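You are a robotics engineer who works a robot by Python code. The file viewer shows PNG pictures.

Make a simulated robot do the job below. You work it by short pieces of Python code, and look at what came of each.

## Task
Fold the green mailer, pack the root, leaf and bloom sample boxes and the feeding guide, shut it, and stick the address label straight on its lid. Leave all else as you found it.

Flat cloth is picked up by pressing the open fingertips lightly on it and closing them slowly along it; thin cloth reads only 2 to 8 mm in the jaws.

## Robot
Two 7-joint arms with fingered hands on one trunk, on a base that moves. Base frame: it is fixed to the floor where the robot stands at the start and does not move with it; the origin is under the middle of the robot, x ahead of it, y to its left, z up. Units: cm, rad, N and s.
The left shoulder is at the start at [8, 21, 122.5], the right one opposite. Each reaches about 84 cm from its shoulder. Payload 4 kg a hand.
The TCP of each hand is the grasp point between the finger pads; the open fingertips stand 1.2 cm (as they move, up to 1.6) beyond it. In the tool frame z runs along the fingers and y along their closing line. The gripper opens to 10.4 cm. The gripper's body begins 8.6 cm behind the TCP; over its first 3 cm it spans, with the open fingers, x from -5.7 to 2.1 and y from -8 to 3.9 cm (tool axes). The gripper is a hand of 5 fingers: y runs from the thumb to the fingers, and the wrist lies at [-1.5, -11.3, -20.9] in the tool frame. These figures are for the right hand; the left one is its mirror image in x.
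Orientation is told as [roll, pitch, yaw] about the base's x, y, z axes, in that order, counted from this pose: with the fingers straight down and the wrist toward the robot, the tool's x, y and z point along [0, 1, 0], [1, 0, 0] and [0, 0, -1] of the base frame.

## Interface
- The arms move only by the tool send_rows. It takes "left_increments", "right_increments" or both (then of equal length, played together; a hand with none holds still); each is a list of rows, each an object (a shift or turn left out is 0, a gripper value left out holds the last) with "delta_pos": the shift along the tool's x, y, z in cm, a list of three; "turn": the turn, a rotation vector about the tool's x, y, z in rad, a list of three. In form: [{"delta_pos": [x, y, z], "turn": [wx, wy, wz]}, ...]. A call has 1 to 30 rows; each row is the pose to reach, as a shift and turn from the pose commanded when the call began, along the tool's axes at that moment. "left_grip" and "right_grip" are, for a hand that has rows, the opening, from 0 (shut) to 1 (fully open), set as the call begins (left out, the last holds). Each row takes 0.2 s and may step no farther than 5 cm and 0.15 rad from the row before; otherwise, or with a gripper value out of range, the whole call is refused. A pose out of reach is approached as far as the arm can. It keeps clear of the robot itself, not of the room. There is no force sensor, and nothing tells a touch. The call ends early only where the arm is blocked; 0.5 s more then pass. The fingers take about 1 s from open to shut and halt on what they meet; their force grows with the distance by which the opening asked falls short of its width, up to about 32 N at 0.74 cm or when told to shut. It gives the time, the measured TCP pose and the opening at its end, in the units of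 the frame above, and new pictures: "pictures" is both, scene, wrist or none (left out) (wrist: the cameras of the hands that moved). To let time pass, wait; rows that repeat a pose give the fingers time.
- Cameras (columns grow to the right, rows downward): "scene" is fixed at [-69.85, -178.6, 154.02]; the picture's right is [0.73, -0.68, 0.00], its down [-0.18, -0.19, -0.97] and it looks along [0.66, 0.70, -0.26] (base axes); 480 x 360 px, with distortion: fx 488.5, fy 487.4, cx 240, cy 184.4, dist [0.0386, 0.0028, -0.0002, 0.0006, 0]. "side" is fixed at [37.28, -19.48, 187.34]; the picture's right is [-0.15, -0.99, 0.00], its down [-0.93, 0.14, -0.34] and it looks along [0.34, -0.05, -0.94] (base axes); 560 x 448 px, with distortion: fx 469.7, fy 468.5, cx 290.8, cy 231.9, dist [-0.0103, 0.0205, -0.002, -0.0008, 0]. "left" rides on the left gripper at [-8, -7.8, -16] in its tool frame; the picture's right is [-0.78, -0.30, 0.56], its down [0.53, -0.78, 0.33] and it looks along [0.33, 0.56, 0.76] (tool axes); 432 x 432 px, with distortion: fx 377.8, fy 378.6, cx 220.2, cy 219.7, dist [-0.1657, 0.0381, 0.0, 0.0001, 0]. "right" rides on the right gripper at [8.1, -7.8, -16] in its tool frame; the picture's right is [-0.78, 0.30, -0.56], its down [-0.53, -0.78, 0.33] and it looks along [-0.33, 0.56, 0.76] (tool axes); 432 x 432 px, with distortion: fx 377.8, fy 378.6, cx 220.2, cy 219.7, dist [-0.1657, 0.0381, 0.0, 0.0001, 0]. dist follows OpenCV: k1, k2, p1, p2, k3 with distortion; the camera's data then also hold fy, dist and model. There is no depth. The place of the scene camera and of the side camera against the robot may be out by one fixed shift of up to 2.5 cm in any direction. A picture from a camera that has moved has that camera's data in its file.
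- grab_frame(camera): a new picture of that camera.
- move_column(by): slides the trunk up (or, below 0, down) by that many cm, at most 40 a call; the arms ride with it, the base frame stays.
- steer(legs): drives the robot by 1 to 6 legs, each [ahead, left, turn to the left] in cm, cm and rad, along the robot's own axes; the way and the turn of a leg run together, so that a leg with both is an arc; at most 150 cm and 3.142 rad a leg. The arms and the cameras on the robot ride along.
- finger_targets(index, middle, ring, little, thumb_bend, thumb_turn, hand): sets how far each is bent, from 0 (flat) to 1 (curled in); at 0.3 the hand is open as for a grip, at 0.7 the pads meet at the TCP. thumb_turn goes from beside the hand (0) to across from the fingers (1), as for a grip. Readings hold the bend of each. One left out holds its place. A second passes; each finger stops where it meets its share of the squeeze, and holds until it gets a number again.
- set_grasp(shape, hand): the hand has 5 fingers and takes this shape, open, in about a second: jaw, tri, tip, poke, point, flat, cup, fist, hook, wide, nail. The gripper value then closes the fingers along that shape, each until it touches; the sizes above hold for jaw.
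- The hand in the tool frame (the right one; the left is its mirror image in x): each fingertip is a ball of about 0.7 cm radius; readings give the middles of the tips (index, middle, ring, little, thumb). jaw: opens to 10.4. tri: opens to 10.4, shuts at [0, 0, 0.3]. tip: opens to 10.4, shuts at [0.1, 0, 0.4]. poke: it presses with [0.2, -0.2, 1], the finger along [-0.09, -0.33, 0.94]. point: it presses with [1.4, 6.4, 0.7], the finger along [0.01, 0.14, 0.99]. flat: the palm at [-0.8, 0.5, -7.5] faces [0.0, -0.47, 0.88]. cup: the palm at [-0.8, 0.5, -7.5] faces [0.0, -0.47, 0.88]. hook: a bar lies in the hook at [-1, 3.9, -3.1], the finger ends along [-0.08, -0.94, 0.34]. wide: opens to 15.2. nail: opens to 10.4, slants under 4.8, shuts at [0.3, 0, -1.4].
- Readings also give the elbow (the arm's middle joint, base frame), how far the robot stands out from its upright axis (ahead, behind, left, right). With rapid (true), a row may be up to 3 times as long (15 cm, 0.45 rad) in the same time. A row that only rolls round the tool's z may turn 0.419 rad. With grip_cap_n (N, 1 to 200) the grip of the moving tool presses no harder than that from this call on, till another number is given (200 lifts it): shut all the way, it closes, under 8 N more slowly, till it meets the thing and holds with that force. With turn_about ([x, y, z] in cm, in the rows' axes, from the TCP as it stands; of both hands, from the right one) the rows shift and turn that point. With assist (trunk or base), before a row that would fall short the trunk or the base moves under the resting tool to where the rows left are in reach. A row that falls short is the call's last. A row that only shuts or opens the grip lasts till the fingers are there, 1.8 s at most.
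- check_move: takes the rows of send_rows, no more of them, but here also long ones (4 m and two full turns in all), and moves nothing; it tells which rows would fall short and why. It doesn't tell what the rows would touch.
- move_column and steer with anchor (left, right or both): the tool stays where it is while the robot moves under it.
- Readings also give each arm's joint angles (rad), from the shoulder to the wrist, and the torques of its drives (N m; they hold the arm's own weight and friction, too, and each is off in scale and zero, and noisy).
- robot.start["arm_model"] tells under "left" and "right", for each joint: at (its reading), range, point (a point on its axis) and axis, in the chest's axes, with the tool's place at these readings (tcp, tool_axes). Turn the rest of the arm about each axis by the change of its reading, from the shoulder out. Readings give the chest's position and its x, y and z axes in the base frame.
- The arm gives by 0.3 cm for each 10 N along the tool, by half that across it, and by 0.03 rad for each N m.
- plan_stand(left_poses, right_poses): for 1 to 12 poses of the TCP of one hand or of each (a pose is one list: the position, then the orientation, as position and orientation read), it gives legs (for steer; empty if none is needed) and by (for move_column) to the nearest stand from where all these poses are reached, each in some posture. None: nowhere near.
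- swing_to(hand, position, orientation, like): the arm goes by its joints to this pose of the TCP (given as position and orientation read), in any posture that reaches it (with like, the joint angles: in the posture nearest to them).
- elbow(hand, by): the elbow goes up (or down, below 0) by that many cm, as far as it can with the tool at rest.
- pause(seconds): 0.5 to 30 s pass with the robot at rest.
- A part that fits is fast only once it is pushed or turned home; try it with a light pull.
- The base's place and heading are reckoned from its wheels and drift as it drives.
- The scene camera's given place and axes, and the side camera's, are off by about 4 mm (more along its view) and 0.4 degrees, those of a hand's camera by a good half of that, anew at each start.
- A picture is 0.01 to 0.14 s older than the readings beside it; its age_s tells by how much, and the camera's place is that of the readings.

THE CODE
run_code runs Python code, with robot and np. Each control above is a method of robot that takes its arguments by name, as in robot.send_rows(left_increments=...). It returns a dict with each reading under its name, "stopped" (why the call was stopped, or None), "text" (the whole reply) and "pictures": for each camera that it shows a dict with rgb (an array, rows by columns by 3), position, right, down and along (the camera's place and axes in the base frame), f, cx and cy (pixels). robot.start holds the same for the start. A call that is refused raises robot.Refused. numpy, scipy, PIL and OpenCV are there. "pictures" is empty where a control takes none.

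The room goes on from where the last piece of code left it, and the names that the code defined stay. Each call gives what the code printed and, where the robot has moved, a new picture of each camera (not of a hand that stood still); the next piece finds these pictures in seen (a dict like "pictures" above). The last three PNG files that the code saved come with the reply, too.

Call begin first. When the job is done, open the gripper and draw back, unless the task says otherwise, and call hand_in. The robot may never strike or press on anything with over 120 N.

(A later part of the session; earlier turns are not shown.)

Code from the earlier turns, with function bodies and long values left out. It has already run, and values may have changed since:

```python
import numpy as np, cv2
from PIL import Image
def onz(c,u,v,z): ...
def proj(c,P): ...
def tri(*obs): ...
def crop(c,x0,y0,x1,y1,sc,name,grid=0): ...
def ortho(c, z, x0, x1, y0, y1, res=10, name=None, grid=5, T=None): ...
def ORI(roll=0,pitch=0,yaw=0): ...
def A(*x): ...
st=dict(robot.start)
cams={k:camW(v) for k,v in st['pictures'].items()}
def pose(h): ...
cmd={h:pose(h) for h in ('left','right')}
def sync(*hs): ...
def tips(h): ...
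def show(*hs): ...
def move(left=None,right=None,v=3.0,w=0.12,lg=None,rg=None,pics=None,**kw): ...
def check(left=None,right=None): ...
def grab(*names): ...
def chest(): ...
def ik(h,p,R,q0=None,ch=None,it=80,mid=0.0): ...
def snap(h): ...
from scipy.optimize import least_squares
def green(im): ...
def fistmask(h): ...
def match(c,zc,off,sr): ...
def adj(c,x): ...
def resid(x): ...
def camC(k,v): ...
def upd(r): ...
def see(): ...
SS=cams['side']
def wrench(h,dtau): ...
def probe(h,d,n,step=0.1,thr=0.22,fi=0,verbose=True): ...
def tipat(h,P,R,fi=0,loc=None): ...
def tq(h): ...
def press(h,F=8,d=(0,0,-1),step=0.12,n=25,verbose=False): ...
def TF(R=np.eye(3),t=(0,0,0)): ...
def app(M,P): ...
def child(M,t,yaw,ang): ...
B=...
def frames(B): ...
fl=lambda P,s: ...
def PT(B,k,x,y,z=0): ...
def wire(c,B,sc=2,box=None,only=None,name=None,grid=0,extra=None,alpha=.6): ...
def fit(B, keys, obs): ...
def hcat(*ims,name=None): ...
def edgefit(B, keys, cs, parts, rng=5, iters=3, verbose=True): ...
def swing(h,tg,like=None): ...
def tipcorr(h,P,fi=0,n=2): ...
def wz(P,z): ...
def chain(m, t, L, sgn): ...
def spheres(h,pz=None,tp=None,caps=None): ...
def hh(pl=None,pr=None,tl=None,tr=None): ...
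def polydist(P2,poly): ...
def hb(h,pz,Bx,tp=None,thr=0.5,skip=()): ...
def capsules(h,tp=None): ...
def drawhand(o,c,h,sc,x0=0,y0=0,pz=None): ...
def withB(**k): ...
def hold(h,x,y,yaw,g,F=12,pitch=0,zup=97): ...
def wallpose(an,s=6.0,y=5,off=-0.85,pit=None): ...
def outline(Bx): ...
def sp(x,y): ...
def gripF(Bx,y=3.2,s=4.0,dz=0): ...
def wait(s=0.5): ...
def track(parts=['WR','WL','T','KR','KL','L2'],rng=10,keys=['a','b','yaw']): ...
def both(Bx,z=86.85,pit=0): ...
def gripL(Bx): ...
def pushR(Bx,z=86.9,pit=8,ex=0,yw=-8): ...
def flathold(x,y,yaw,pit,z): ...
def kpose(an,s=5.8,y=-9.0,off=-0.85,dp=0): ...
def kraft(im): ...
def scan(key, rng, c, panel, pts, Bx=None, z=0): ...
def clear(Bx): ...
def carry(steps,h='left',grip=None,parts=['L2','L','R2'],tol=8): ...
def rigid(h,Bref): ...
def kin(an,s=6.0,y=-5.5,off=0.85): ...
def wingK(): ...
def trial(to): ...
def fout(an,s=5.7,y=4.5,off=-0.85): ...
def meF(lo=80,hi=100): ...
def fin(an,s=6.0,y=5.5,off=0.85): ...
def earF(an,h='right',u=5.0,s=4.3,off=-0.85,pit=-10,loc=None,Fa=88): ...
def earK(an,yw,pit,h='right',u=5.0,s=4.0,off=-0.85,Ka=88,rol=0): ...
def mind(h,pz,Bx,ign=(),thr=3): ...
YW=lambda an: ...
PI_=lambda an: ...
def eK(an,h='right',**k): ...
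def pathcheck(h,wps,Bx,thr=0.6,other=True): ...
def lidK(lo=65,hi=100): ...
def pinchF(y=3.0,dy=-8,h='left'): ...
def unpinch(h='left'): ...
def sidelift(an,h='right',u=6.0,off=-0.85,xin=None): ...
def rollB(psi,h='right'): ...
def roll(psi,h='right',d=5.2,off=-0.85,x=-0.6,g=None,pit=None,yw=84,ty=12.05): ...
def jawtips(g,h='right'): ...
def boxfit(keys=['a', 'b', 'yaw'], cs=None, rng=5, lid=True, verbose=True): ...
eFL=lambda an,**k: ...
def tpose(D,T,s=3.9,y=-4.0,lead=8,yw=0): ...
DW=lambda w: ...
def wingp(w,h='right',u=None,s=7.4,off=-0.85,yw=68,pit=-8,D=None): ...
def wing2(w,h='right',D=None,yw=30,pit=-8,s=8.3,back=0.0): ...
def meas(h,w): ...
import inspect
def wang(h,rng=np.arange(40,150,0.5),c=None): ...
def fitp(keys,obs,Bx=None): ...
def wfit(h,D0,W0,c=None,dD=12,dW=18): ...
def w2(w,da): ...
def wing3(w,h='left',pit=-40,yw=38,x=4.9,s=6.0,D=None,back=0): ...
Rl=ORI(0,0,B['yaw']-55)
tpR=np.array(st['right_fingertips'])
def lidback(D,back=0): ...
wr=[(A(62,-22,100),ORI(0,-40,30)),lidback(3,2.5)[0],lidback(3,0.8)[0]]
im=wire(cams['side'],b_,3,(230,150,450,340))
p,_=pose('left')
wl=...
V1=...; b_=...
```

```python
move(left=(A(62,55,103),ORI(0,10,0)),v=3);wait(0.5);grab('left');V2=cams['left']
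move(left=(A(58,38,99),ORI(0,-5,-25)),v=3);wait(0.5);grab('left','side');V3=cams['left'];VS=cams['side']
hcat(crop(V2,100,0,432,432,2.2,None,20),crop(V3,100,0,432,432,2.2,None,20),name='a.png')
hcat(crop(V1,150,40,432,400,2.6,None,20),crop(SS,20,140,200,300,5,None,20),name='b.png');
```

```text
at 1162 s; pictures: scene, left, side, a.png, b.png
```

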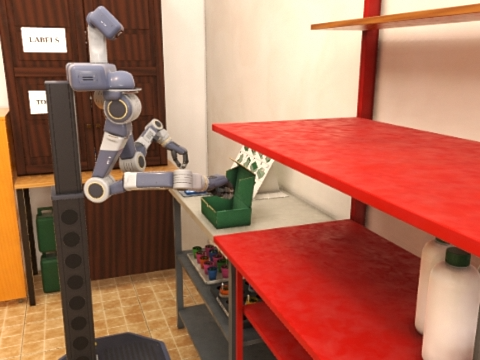

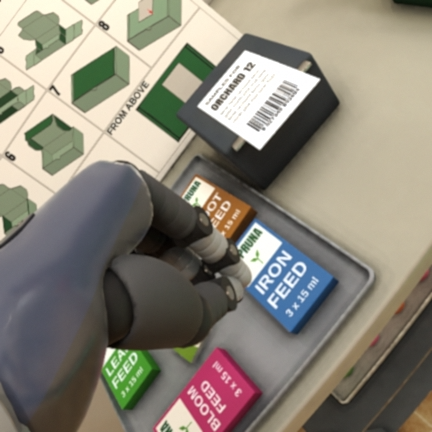

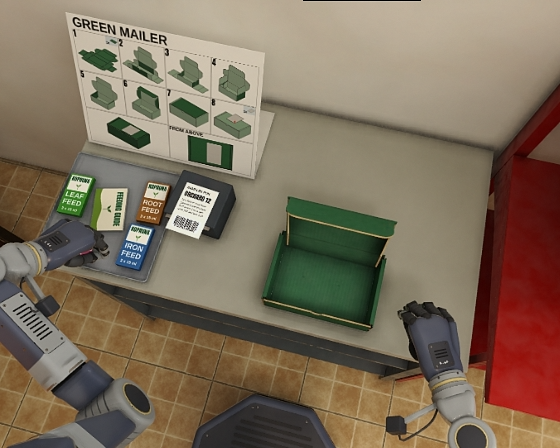

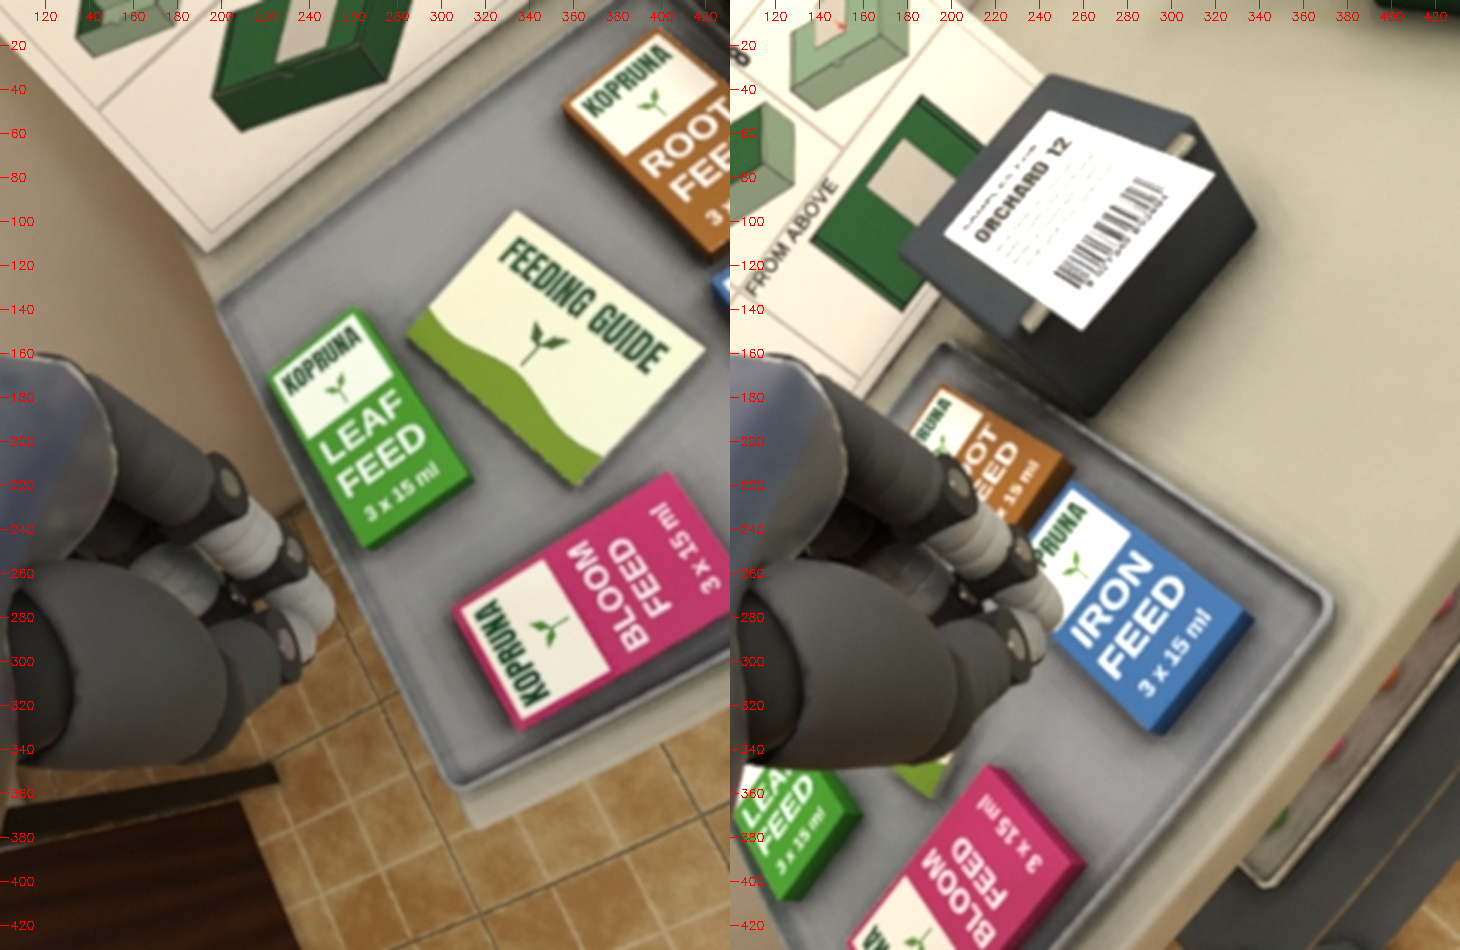

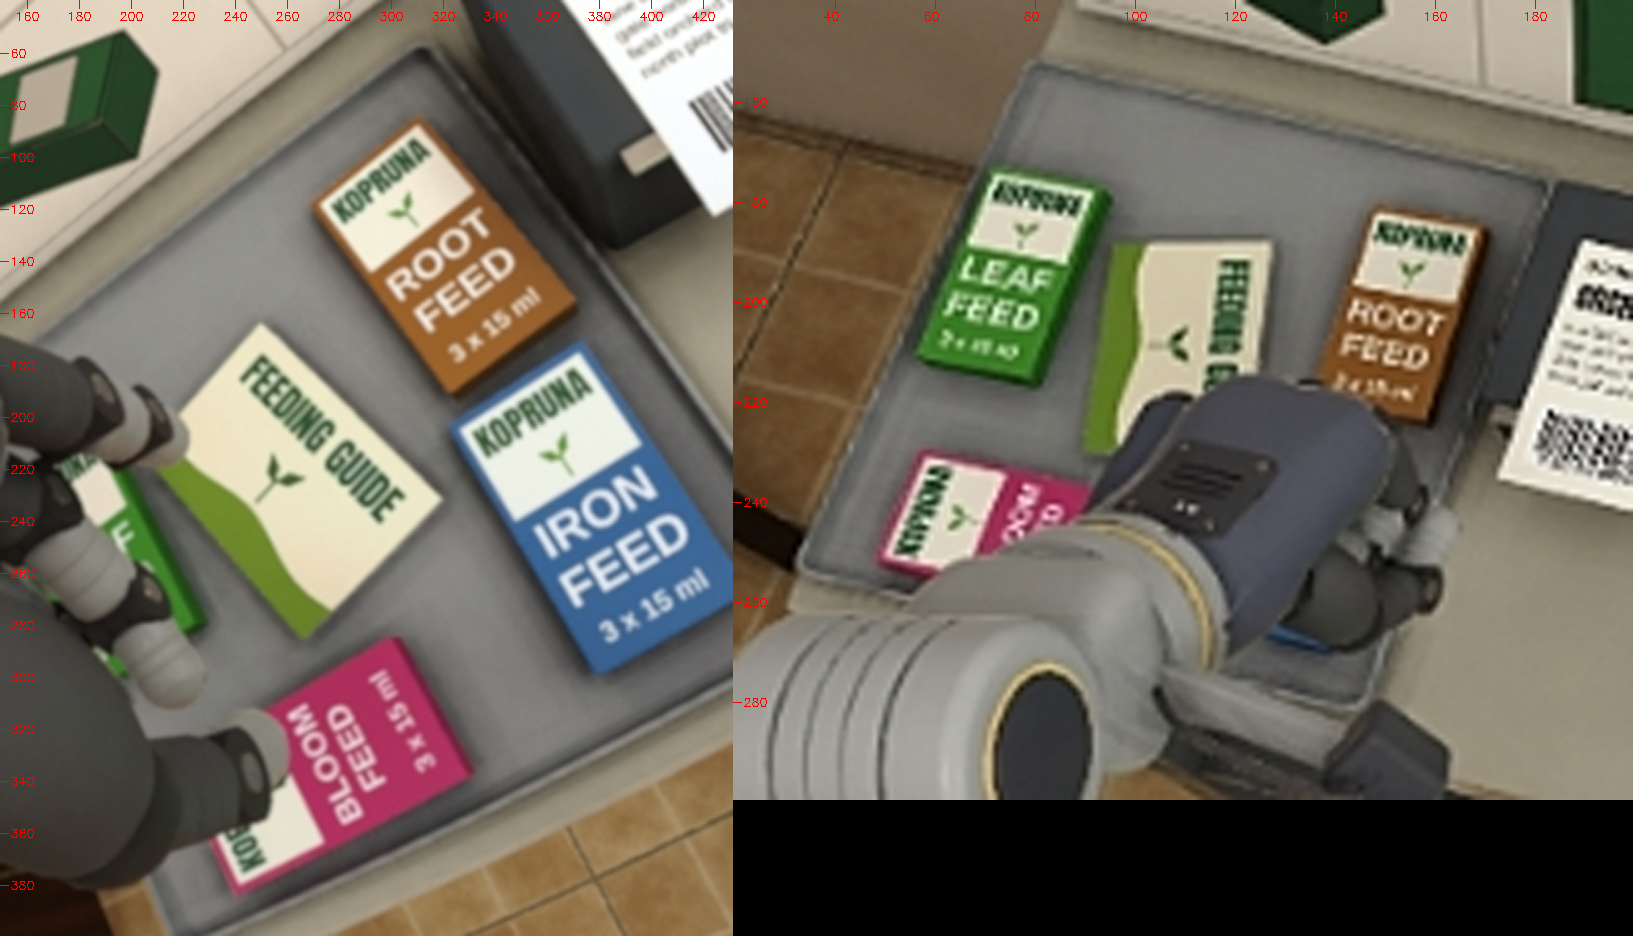

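```python
def ncc(a,b):
    a=cv2.GaussianBlur(a.astype(np.float32).mean(2),(0,0),1.5);b=cv2.GaussianBlur(b.astype(np.float32).mean(2),(0,0),1.5)
    a-=a.mean();b-=b.mean();return float((a*b).sum()/np.sqrt((a*a).sum()*(b*b).sum()+1e-9))
def sweep(c1,c2,reg,zs):
    best=(-1,)
    for z in zs:
        i1=ortho(c1,z,*reg,10,None,0).astype(np.float32).mean(2);i2=ortho(c2,z,reg[0]-.4,reg[1]+.4,reg[2]-.4,reg[3]+.4,10,None,0).astype(np.float32).mean(2)
        m=cv2.matchTemplate(cv2.GaussianBlur(i2,(0,0),1),cv2.GaussianBlur(i1,(0,0),1),cv2.TM_CCOEFF_NORMED)
        s=m[4,4]
        if s>best[0]:best=(round(float(s),2),round(float(z),2),round(float(m.max()),2),np.array(np.unravel_index(m.argmax(),m.shape))-4)
    return best
zs=np.arange(85.5,90.5,.1)
print('root',sweep(V1,V2,(74,79.5,35.5,38.5),zs),sweep(V1,VS,(71,79.5,34,38.5),zs))
print('iron',sweep(V1,V3,(60,66,34.5,38.5),zs),sweep(V1,VS,(60,68,34,38.5),zs))
print('guide',sweep(V1,V2,(68,75,42.5,47),zs),sweep(V1,VS,(68,75,42.5,47),zs),sweep(V2,VS,(68,75,42.5,47),zs))
print('leaf',sweep(V2,VS,(69,77,52,56),zs))
print('bloom',sweep(V1,V2,(59.5,63.5,46,49.5),zs),sweep(V1,V3,(59.5,63.5,44.5,49.5),zs))
print('label',sweep(V3,VS,(69,79,21.5,27.5),np.arange(90,97,.1)),sweep(V3,VS,(69,73,21.5,27.5),np.arange(90,97,.1)),sweep(V3,VS,(76,80,21.5,27.5),np.arange(90,97,.1)))
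print('trayrim',tri((V1,313,58),(V3,197,156)),tri((V2,307,357),(V1,216,398)))
```

```text
root (0.99, 87.2, 0.99, array([0, 0])) (0.87, 87.7, 0.97, array([2, 1]))
iron (0.85, 87.7, 0.93, array([ 0, -1])) (0.97, 87.4, 0.97, array([0, 0]))
guide (0.99, 86.3, 0.99, array([-1,  0])) (0.95, 86.7, 0.98, array([1, 1])) (0.92, 86.5, 0.97, array([2, 1]))
leaf (0.83, 87.3, 0.97, array([2, 2]))
bloom (0.95, 87.1, 0.98, array([-1,  0])) (0.88, 87.8, 0.97, array([ 1, -1]))
label (0.8, 93.6, 0.9, array([0, 3])) (0.84, 93.4, 0.93, array([2, 1])) (0.87, 93.6, 0.94, array([1, 3]))
trayrim (array([83.97, 31.71, 86.6 ]), [0.07, 0.07]) (array([57.93, 58.32, 86.48]), [0.25, 0.25])
at 1162 s; pictures: none, as the robot has not moved
```

```python
hcat(crop(V3,255,235,385,350,6,None,10),crop(V3,100,330,280,432,5,None,10),name='a.png')
hcat(ortho(V1,87.6,55,86,29,61,24,None),ortho(V2,87.6,55,86,29,61,24,None),name='b.png')
hcat(ortho(VS,87.6,55,86,29,61,24,None),ortho(V3,87.6,55,86,29,61,24,None),name='c.png');
```

```text
at 1162 s; pictures: a.png, b.png, c.png
```

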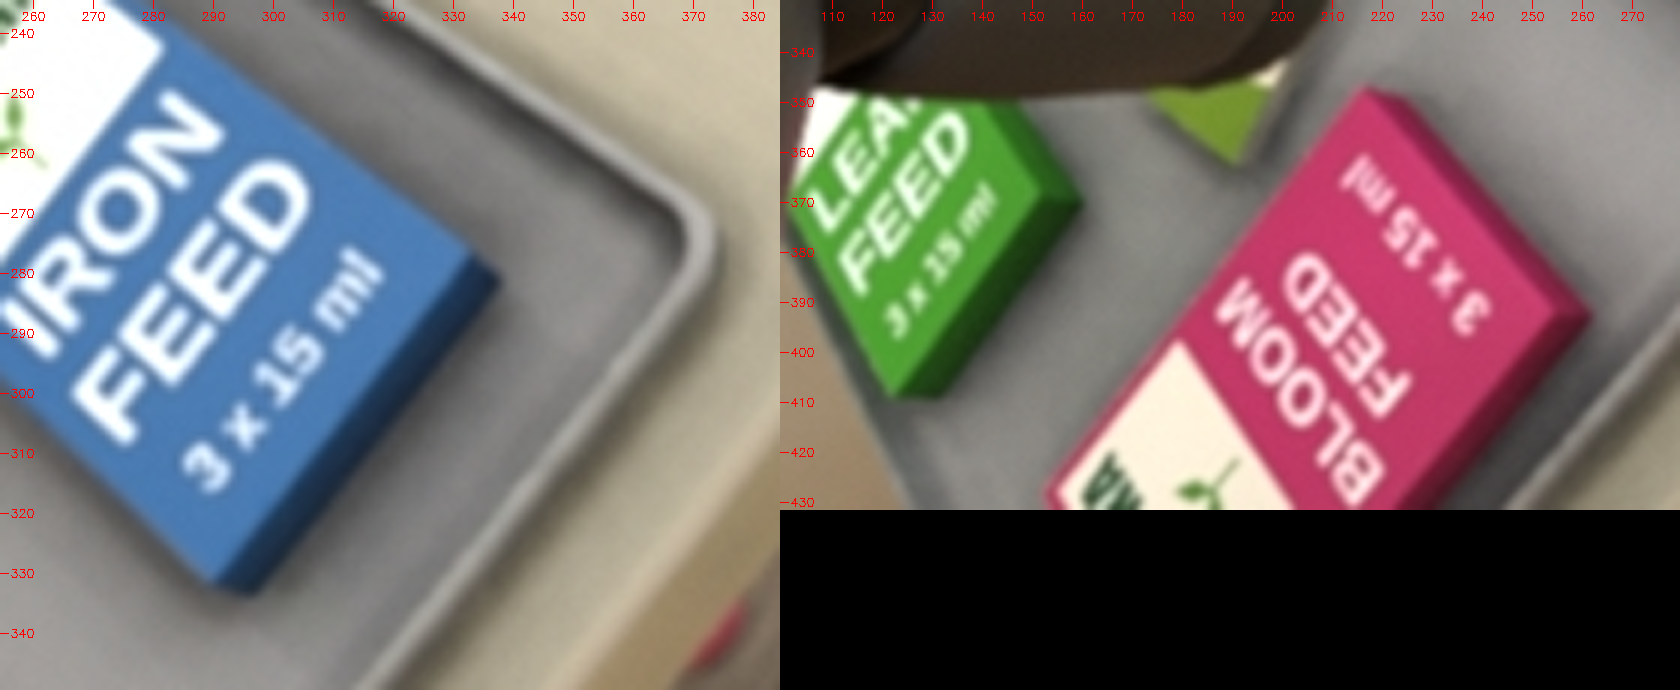

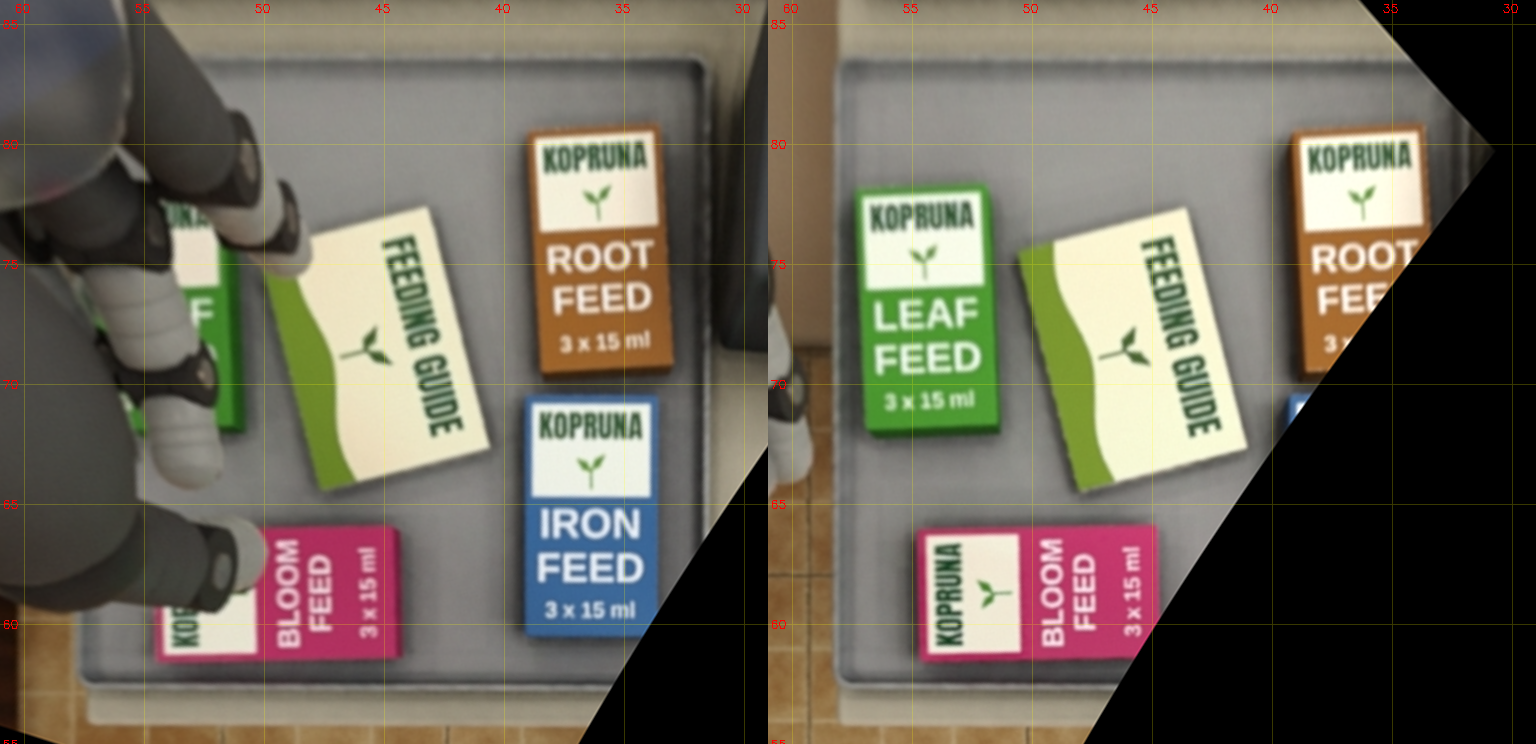

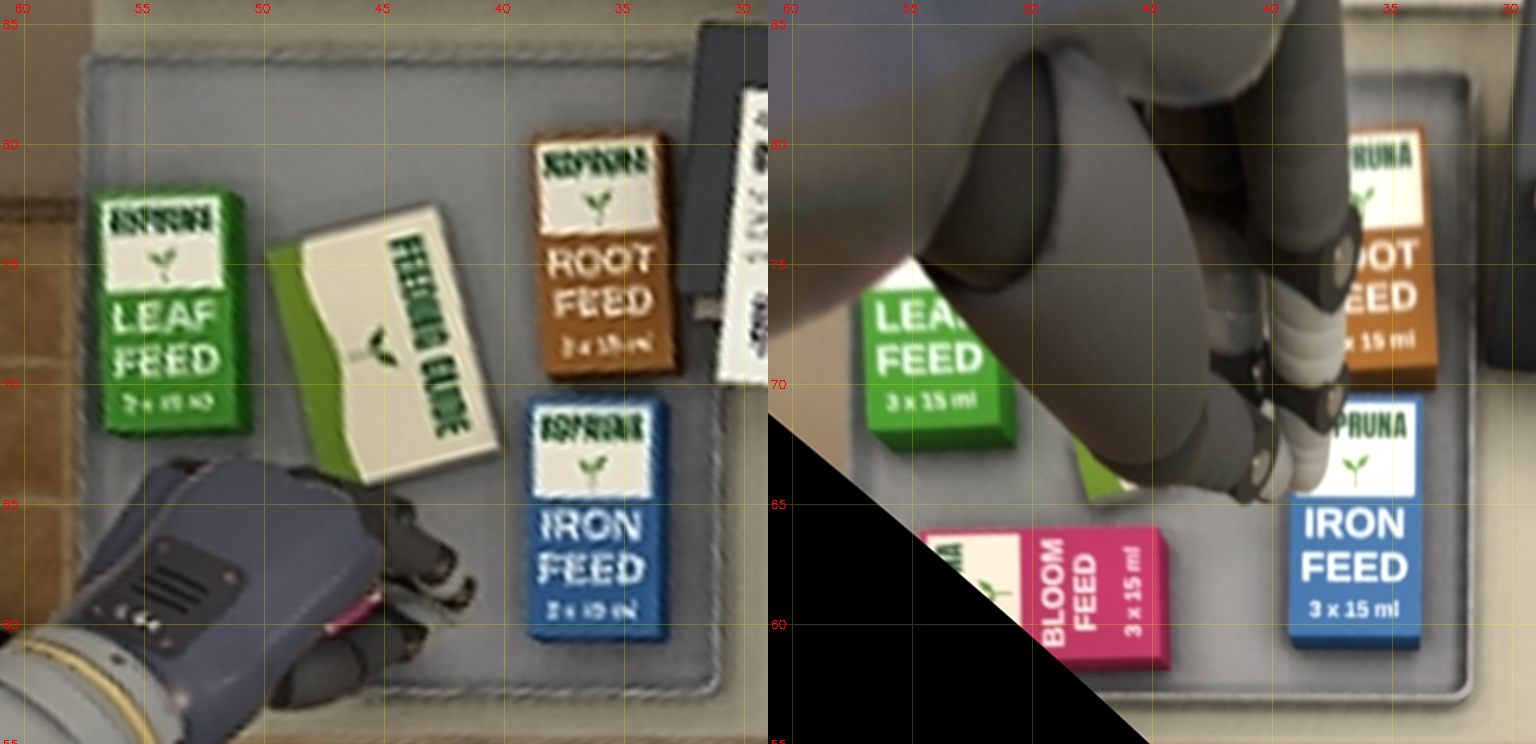

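```python
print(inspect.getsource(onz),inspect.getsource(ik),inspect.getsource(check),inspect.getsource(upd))
def thick(c,top,bot,z=87.6):
    P=onz(c,*top,z);r=least_squares(lambda h:proj(c,P-A(0,0,h[0]))[0]-A(*bot),[1.0]);return P.round(2),r.x.round(2),r.fun.round(1)
print(thick(V3,(333,276),(338,281)),thick(V3,(151.5,367.5),(160,370)),thick(V3,(254,392),(262,392.5)),thick(V3,(289,331),(296.5,333.5)))
G=np.array([onz(V2,u,v,86.6) for u,v in ((334,95.5),(420,158),(361.5,220.5),(283.7,150))]);print(G.round(2),G.mean(0),np.linalg.norm(G-np.roll(G,1,0),axis=1))
print('disp',[onz(V3,u,v,z).round(1) for u,v,z in ((264,190,86.1),(339,103,86.1),(177,113,93.2),(245,33,93.2),(310,54,93.2),(232,153,93.2))])
move(left=(A(60,38,104),ORI(0,0,0)),v=3)
upd(robot.set_grasp(shape='wide',hand='left'))
for g in (0.8,0.72,0.65):
    move(left=cmd['left'],lg=g);wait(0.8);print(g,st['left_opening'],np.array(st['left_fingertips']).round(2).tolist())
```

```text
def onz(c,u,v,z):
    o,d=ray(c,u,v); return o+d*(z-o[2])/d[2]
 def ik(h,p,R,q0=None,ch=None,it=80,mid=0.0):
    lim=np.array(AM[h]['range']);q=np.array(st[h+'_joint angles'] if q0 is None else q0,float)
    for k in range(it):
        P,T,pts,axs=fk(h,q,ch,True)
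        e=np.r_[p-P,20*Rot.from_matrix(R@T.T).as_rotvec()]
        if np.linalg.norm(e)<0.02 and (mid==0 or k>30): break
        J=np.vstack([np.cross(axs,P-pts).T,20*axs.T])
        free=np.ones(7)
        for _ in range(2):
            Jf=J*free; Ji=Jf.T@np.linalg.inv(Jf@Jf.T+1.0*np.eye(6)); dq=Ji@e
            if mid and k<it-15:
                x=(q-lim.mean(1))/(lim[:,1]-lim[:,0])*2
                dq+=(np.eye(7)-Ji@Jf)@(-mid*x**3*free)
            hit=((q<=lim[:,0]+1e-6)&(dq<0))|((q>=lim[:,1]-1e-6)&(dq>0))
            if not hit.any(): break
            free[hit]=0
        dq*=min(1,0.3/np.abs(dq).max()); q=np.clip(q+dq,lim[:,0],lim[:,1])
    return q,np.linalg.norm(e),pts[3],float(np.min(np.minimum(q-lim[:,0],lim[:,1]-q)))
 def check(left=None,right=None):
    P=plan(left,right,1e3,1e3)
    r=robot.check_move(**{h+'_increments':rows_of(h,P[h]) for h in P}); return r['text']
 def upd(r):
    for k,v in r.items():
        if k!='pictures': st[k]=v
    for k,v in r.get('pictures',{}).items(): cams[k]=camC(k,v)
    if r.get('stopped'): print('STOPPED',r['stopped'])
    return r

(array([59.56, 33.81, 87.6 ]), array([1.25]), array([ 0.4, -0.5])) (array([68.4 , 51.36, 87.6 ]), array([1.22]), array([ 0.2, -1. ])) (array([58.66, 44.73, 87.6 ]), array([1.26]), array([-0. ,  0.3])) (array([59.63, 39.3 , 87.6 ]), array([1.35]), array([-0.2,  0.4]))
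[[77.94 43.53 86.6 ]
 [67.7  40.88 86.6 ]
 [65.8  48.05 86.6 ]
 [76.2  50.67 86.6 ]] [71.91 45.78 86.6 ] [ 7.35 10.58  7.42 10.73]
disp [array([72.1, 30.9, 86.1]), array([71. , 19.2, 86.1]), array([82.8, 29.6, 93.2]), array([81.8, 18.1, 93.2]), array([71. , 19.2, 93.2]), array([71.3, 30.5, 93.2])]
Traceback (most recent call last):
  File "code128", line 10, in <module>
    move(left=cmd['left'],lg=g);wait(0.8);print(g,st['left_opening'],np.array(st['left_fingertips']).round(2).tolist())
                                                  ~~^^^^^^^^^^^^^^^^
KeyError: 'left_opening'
at 1168 s; pictures: scene, left, side
```

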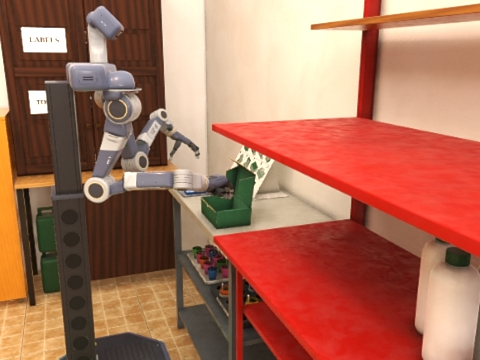

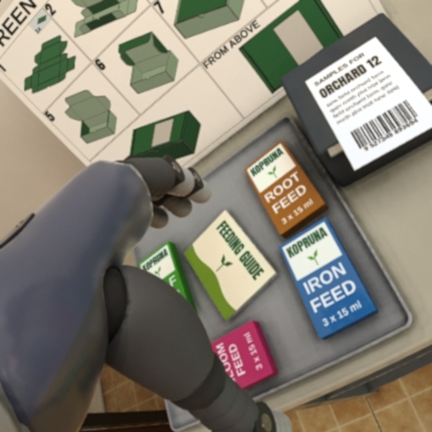

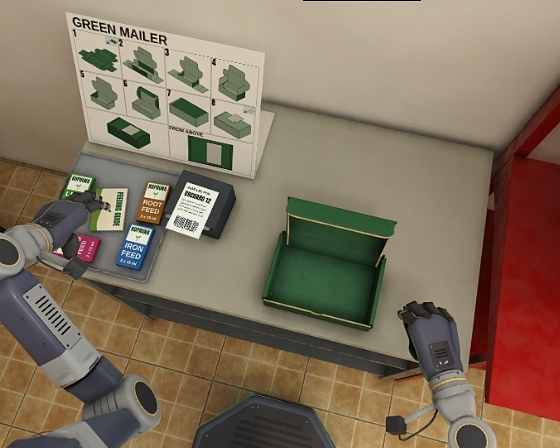

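```python
print([k for k in st if k.startswith('left') or not k.startswith('right')])
WT={}
for g in (0.8,0.72,0.65):
    move(left=cmd['left'],lg=g);wait(0.8);WT[g]=np.array(st['left_fingertips']);print(g,WT[g].round(2).tolist())
```

```text
['stopped', 'text', 'clock', 'left_position', 'left_orientation', 'left_finger_gap', 'left_shape', 'left_bend', 'left_fingertips', 'left_joint angles', 'left_joint torques', 'left_elbow', 'trunk travel left (down, up)', 'robot x, y, heading', 'stands out', 'chest position', 'chest axes', 'pictures', 'arm_model', "left joints allow a turn about the tool's z of", 'taken']
0.8 [[-0.54, 6.62, -0.16], [1.11, 6.87, -0.06], [2.62, 6.89, -0.5], [4.23, 6.5, -2.52], [-0.02, -6.77, -0.22]]
0.72 [[-0.59, 6.06, 0.09], [1.07, 6.2, 0.22], [2.67, 6.31, -0.23], [4.35, 6.03, -2.09], [0.0, -6.31, 0.01]]
0.65 [[-0.61, 5.49, 0.4], [1.1, 5.65, 0.39], [2.64, 5.69, 0.04], [4.32, 5.57, -1.78], [0.06, -5.65, 0.27]]
at 1173 s; pictures: scene, left, side
```

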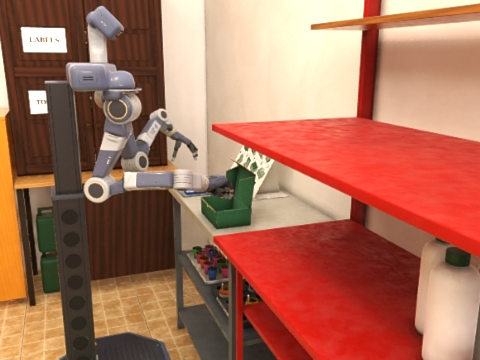

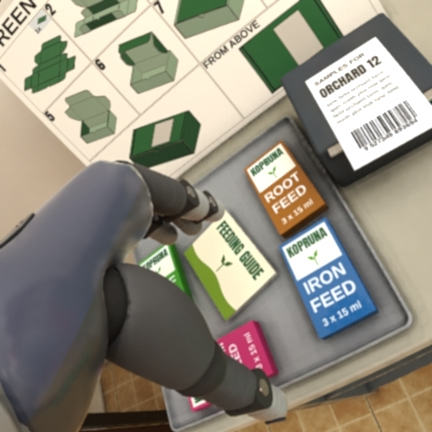

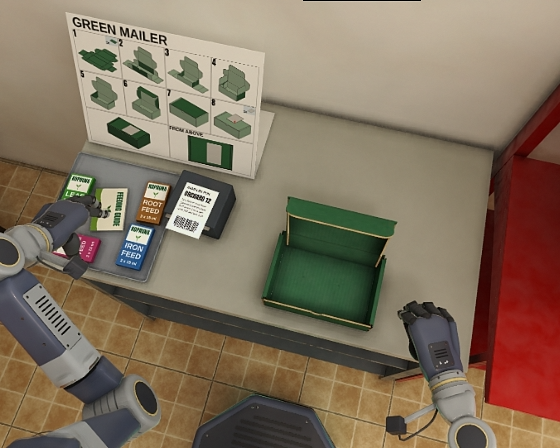

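```python
c0,C0=chest(); print(c0, st['trunk travel left (down, up)'])
IT={'root':(A(76.5,37,87.35),3.3),'leaf':(A(73.2,53.6,87.35),2.3),'bloom':(A(60.6,49.7,87.35),-89),'guide':(A(71.9,45.8,87.3),-75.5),'guideL':(A(71.9,45.8,87.3),14.5),'place':(A(64.5,-6.3,87.4),-91),'placeHi':(A(63,-6.3,97),-91)}
for dz in (0,-6,-12):
    print(dz)
    for k,(p,yw) in IT.items():
        q,e,el,mg=ik('left',p,ORI(0,0,yw),ch=(c0+A(0,0,dz),C0),mid=0.1);print('  ',k,round(e,2),'elbow',el.round(0),'margin',round(mg,2),q.round(2))
for a_ in (65,64,63):
  for z_ in (87.4,91,97):
    print(a_,z_,hb('left',(A(a_,-6.3,z_),ORI(0,0,-91)),B,WT[0.72],thr=1.2,skip=('base',)))
```

```text
[ 15.86  -2.03 136.38] [-73.9, 10.1]
0
   root 0.0 elbow [ 40.  22. 111.] margin 0.79 [ 0.23  0.63  0.44  0.82  0.12 -0.86 -0.66]
   leaf 0.02 elbow [ 43.  34. 118.] margin 0.19 [ 0.7   0.98  0.5   0.22  0.18 -0.79 -1.13]
   bloom 2.19 elbow [ 41.  38. 121.] margin 0.0 [ 0.84  1.09  0.14  0.03  0.28 -1.54 -2.49]
   guide 4.34 elbow [ 44.  35. 121.] margin 0.0 [ 0.68  1.11  0.25  0.03  0.34 -1.3  -2.19]
   guideL 0.0 elbow [ 39.  24. 111.] margin 0.83 [ 0.36  0.61  0.52  0.86  0.09 -0.87 -0.66]
   place 0.0 elbow [ 38.  15. 110.] margin 0.73 [-0.28  0.58 -0.07  0.87  0.67 -1.28 -1.39]
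   placeHi 0.0 elbow [ 38.  16. 110.] margin 0.49 [-0.23  0.57 -0.14  1.21  0.68 -1.52 -1.16]
-6
   root 0.0 elbow [ 40.  22. 105.] margin 0.96 [ 0.21  0.64  0.42  1.01  0.09 -1.05 -0.59]
   leaf 0.0 elbow [ 43.  31. 111.] margin 0.52 [ 0.62  0.92  0.49  0.56  0.16 -1.02 -1.02]
   bloom 0.63 elbow [ 42.  39. 117.] margin 0.0 [ 0.84  1.18  0.1   0.03  0.33 -1.68 -2.44]
   guide 2.8 elbow [ 45.  36. 118.] margin 0.0 [ 0.68  1.2   0.22  0.03  0.36 -1.44 -2.13]
   guideL 0.0 elbow [ 39.  23. 105.] margin 0.95 [ 0.34  0.63  0.5   1.05  0.06 -1.06 -0.59]
   place 0.0 elbow [ 38.  15. 104.] margin 0.58 [-0.25  0.59 -0.11  1.05  0.67 -1.43 -1.26]
   placeHi 0.0 elbow [ 40.  16. 105.] margin 0.36 [-0.19  0.64 -0.21  1.31  0.72 -1.65 -1.04]
-12
   root 0.0 elbow [ 41.  22. 100.] margin 0.78 [ 0.2   0.68  0.4   1.15  0.06 -1.22 -0.54]
   leaf 0.0 elbow [ 44.  31. 105.] margin 0.7 [ 0.59  0.94  0.47  0.74  0.13 -1.2  -0.94]
   bloom 0.01 elbow [ 42.  39. 111.] margin 0.12 [ 0.85  1.17 -0.03  0.26  0.48 -1.89 -2.34]
   guide 1.63 elbow [ 46.  37. 114.] margin 0.0 [ 0.69  1.29  0.2   0.03  0.38 -1.56 -2.07]
   guideL 0.0 elbow [ 41.  24. 100.] margin 0.78 [ 0.33  0.67  0.49  1.19  0.02 -1.23 -0.55]
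   place 0.0 elbow [40. 16. 99.] margin 0.45 [-0.22  0.64 -0.16  1.19  0.7  -1.56 -1.14]
   placeHi 0.0 elbow [ 43.  17. 101.] margin 0.26 [-0.15  0.75 -0.28  1.38  0.8  -1.75 -0.91]
65 87.4 {'WL:wrist': -1.2, 'WL:flange': -0.5, 'T:wrist': 0.1}
65 91 {'WL:flange': 0.6, 'T:wrist': -0.7}
65 97 {}
64 87.4 {'WL:wrist': -0.7, 'WL:flange': 0.5, 'T:wrist': 0.9}
64 91 {'T:wrist': 0.2}
64 97 {}
63 87.4 {'WL:wrist': -0.0}
63 91 {'T:wrist': 1.1}
63 97 {}
at 1173 s; pictures: none, as the robot has not moved
```

```python
upd(robot.move_column(by=-6,anchor='both'));sync()
upd(robot.set_grasp(shape='jaw',hand='left'))
Rr=ORI(0,0,3.3)
move(left=[(A(75.7,35.7,95),Rr),(A(75.7,35.7,90.2),Rr)],lg=0.45,v=2.5);wait(0.6)
print(tips('left').round(2)); grab('left');V4=cams['left']
im=ortho(V4,87.6,62,86,29,49,22,None)
hcat(crop(V4,0,0,432,432,1.3,None),im,name='a.png');show('left')
```

```text
[[78.63 35.34 89.78]
 [78.63 37.08 89.72]
 [78.49 38.68 90.1 ]
 [78.74 40.2  91.3 ]
 [72.54 35.72 89.86]]
left p [75.61 35.83 90.18] rpy [-0.1  0.6  3.2] err [-0.09  0.13 -0.02] [-0.1  0.6 -0.1] gap 4.61 elb [ 40.  20. 105.] q [ 0.17  0.61  0.43  1.15  0.08 -1.15 -0.55]
at 1179 s; pictures: scene, left, side, a.png
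```

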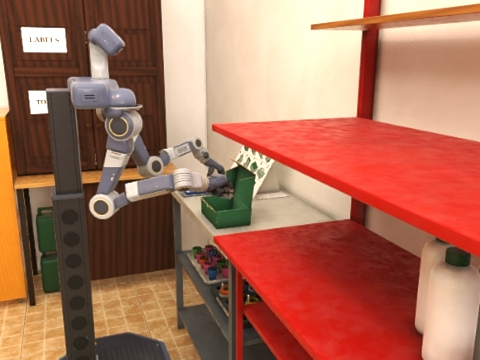

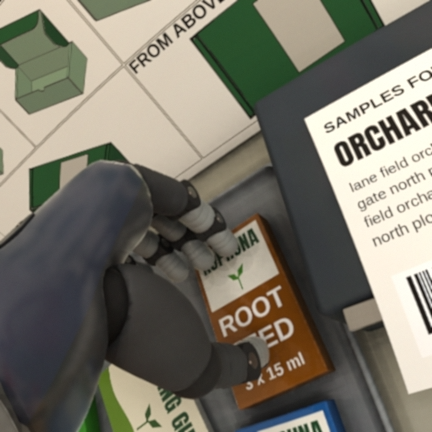

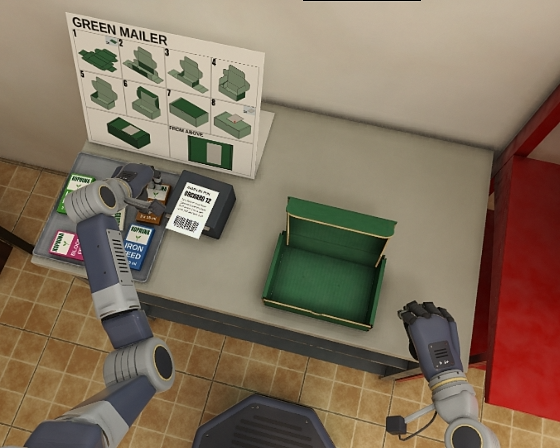

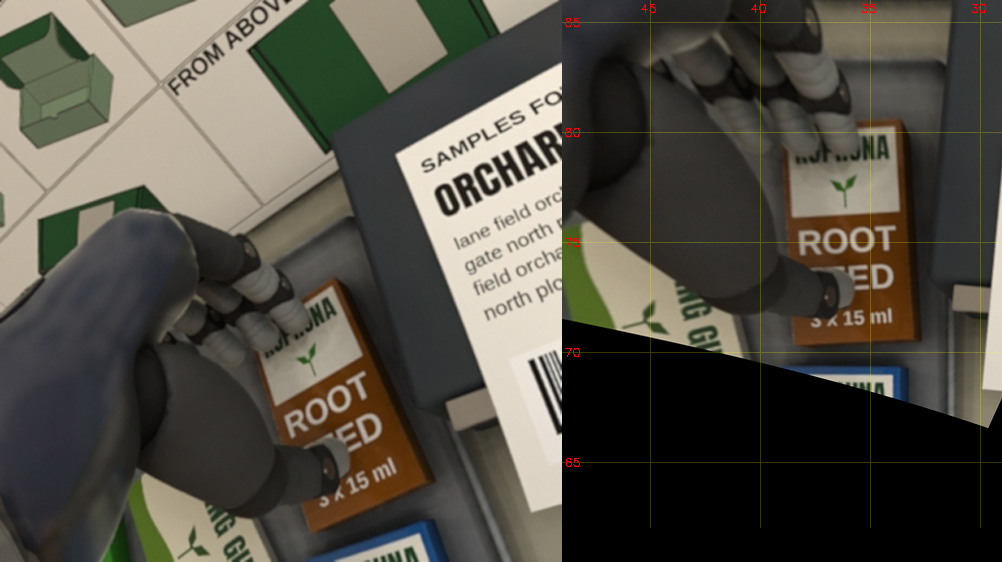

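```python
move(left=(A(75.7,35.7,89.1),Rr),v=1)
press('left',4,step=0.1,n=10,verbose=True)
p,_=cmd['left'];move(left=(p+A(1.1,1.1,0),Rr),v=0.3)
move(left=(wz(cmd['left'][0],91),Rr),v=1);wait(0.5);grab('left');V4=cams['left']
hcat(crop(V4,0,0,432,432,1.3,None),ortho(V4,87.6,62,86,29,49,22,None),name='a.png');show('left')
```

```text
0.10 [75.76 35.78 89.12] [-3.  -1.7  2.8]
0.20 [75.77 35.77 89.1 ] [-0.6 -0.5  3.2]
0.30 [75.83 35.77 88.96] [ 0.1 -0.4  4.4]
left pressed [ 0.1 -0.4  4.4] steps 3 tips z [88.47 88.56 88.92 90.13 88.71] cmd [75.7 35.7 88.7]
left p [76.85 36.88 90.97] rpy [0.  0.3 3.2] err [ 0.05  0.08 -0.03] [-0.   0.3 -0.1] gap 4.73 elb [ 41.  21. 106.] q [ 0.2   0.67  0.42  1.09  0.07 -1.15 -0.56]
at 1186 s; pictures: scene, left, side, a.png
```

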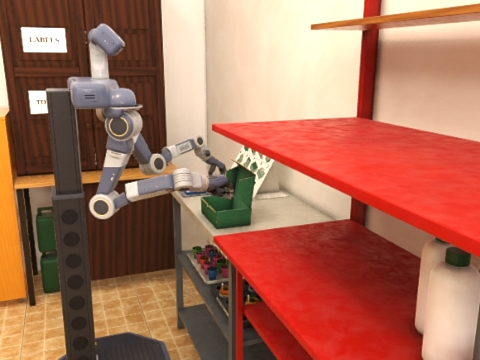

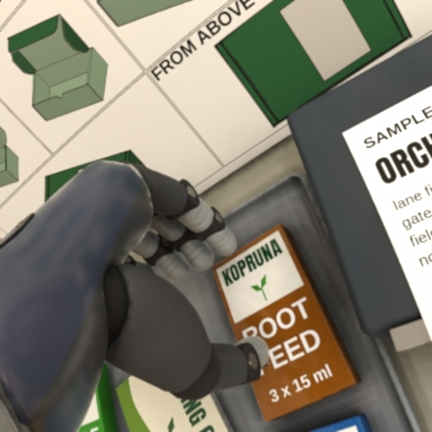

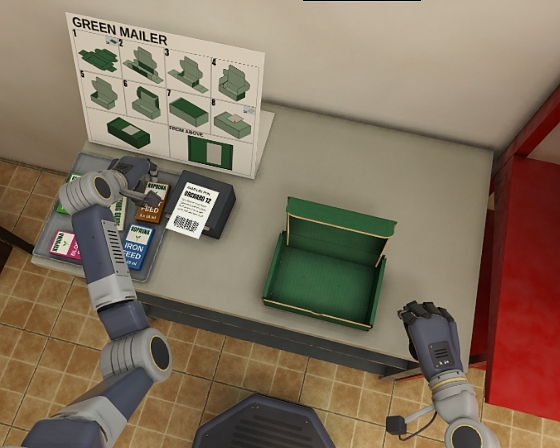

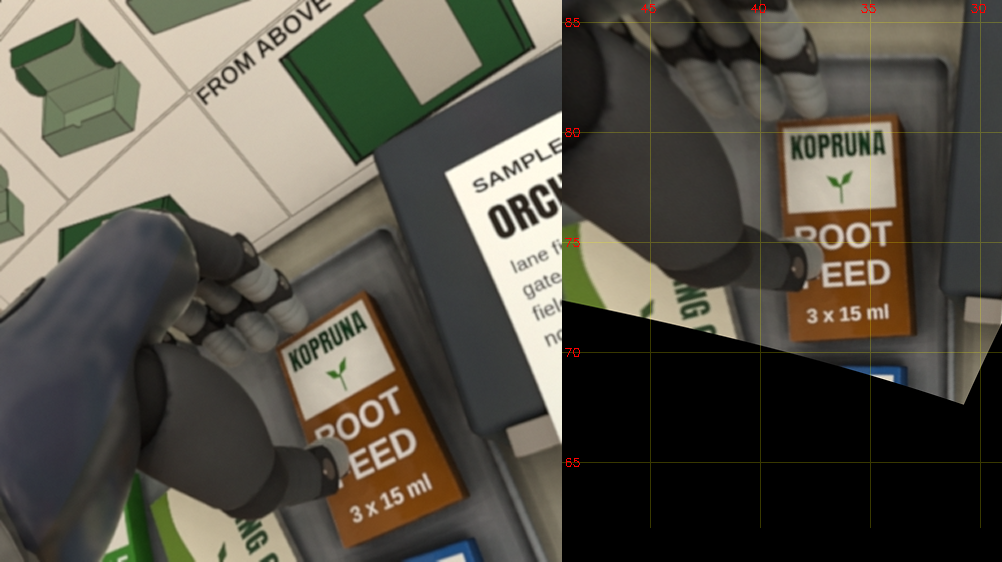

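```python
move(left=[(A(75.6,35.7,90),Rr),(A(75.6,35.7,88.9),Rr)],v=1)
for z in (88.6,88.4,88.2,88.05):
    move(left=(A(75.6,35.7,z),Rr));print(z,pose('left')[0],tips('left')[:,2])
p,_=cmd['left'];move(left=(p+A(1.1,1.1,0),Rr),v=0.3)
move(left=(wz(cmd['left'][0],91),Rr),v=1);wait(0.5);grab('left');V4=cams['left']
hcat(crop(V4,0,0,432,432,1.3,None),ortho(V4,87.6,62,86,29,49,22,None),name='a.png');show('left')
```

```text
88.6 [75.72 35.72 89.03] [88.63 88.63 88.99 90.2  88.7 ]
88.4 [75.74 35.73 89.02] [88.62 88.62 88.98 90.19 88.69]
88.2 [75.75 35.83 89.01] [88.61 88.61 88.97 90.18 88.76]
88.05 [75.78 35.85 89.05] [88.67 88.65 89.01 90.22 88.8 ]
left p [76.77 36.82 91.02] rpy [0.  0.2 3.3] err [0.07 0.02 0.02] [-0.   0.2 -0. ] gap 4.7 elb [ 41.  21. 106.] q [ 0.19  0.67  0.44  1.11  0.06 -1.17 -0.57]
at 1192 s; pictures: scene, side, a.png
```

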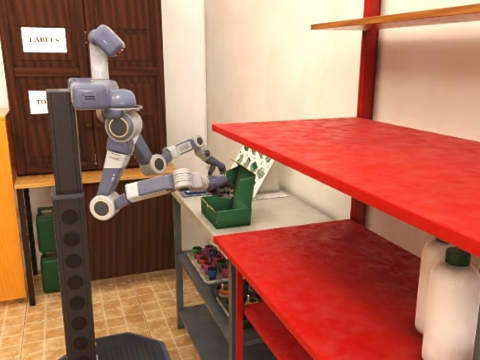

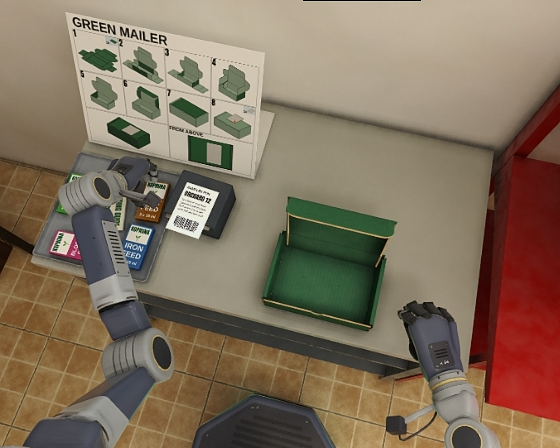

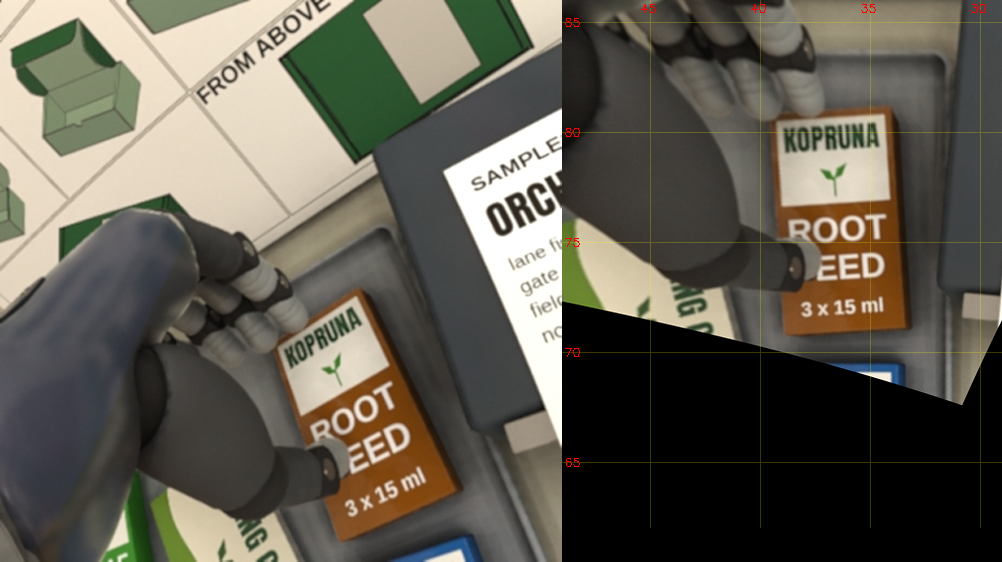

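```python
move(left=(A(76.3,35.7,93),Rr),v=1.5)
upd(robot.set_grasp(shape='wide',hand='left'))
move(left=cmd['left'],lg=0.70);wait(0.8)
move(left=(A(76.3,35.7,89.6),Rr),v=1.0);wait(0.5);grab('left');V4=cams['left']
print(tips('left').round(2),st['left_finger_gap'])
def marks(c,P,sc=2,box=(0,0,432,432),r=0.7,name=None):
    o=crop(c,*box,sc,None)
    for p in P:
        uv=(proj(c,p)[0]-box[:2]+.5)*sc;d=np.linalg.norm(p-c['position']);cv2.circle(o,(int(uv[0]),int(uv[1])),int(r/d*378*sc),(255,255,0),1,cv2.LINE_AA)
    if name: Image.fromarray(o).save(name)
    return o
hcat(marks(V4,tips('left')),ortho(V4,87.9,64,86,29,45,36,None,1),name='a.png');show('left')
```

```text
[[82.18 35.62 89.12]
 [82.23 37.41 89.21]
 [82.31 38.94 89.59]
 [81.97 40.52 91.55]
 [70.27 35.58 89.44]] 10.47
left p [76.35 35.9  89.49] rpy [-0.1  0.3  3.3] err [ 0.05  0.2  -0.11] [-0.1  0.3 -0. ] gap 10.47 elb [ 40.  21. 105.] q [ 0.17  0.62  0.43  1.12  0.07 -1.13 -0.55]
at 1198 s; pictures: scene, left, side, a.png
```

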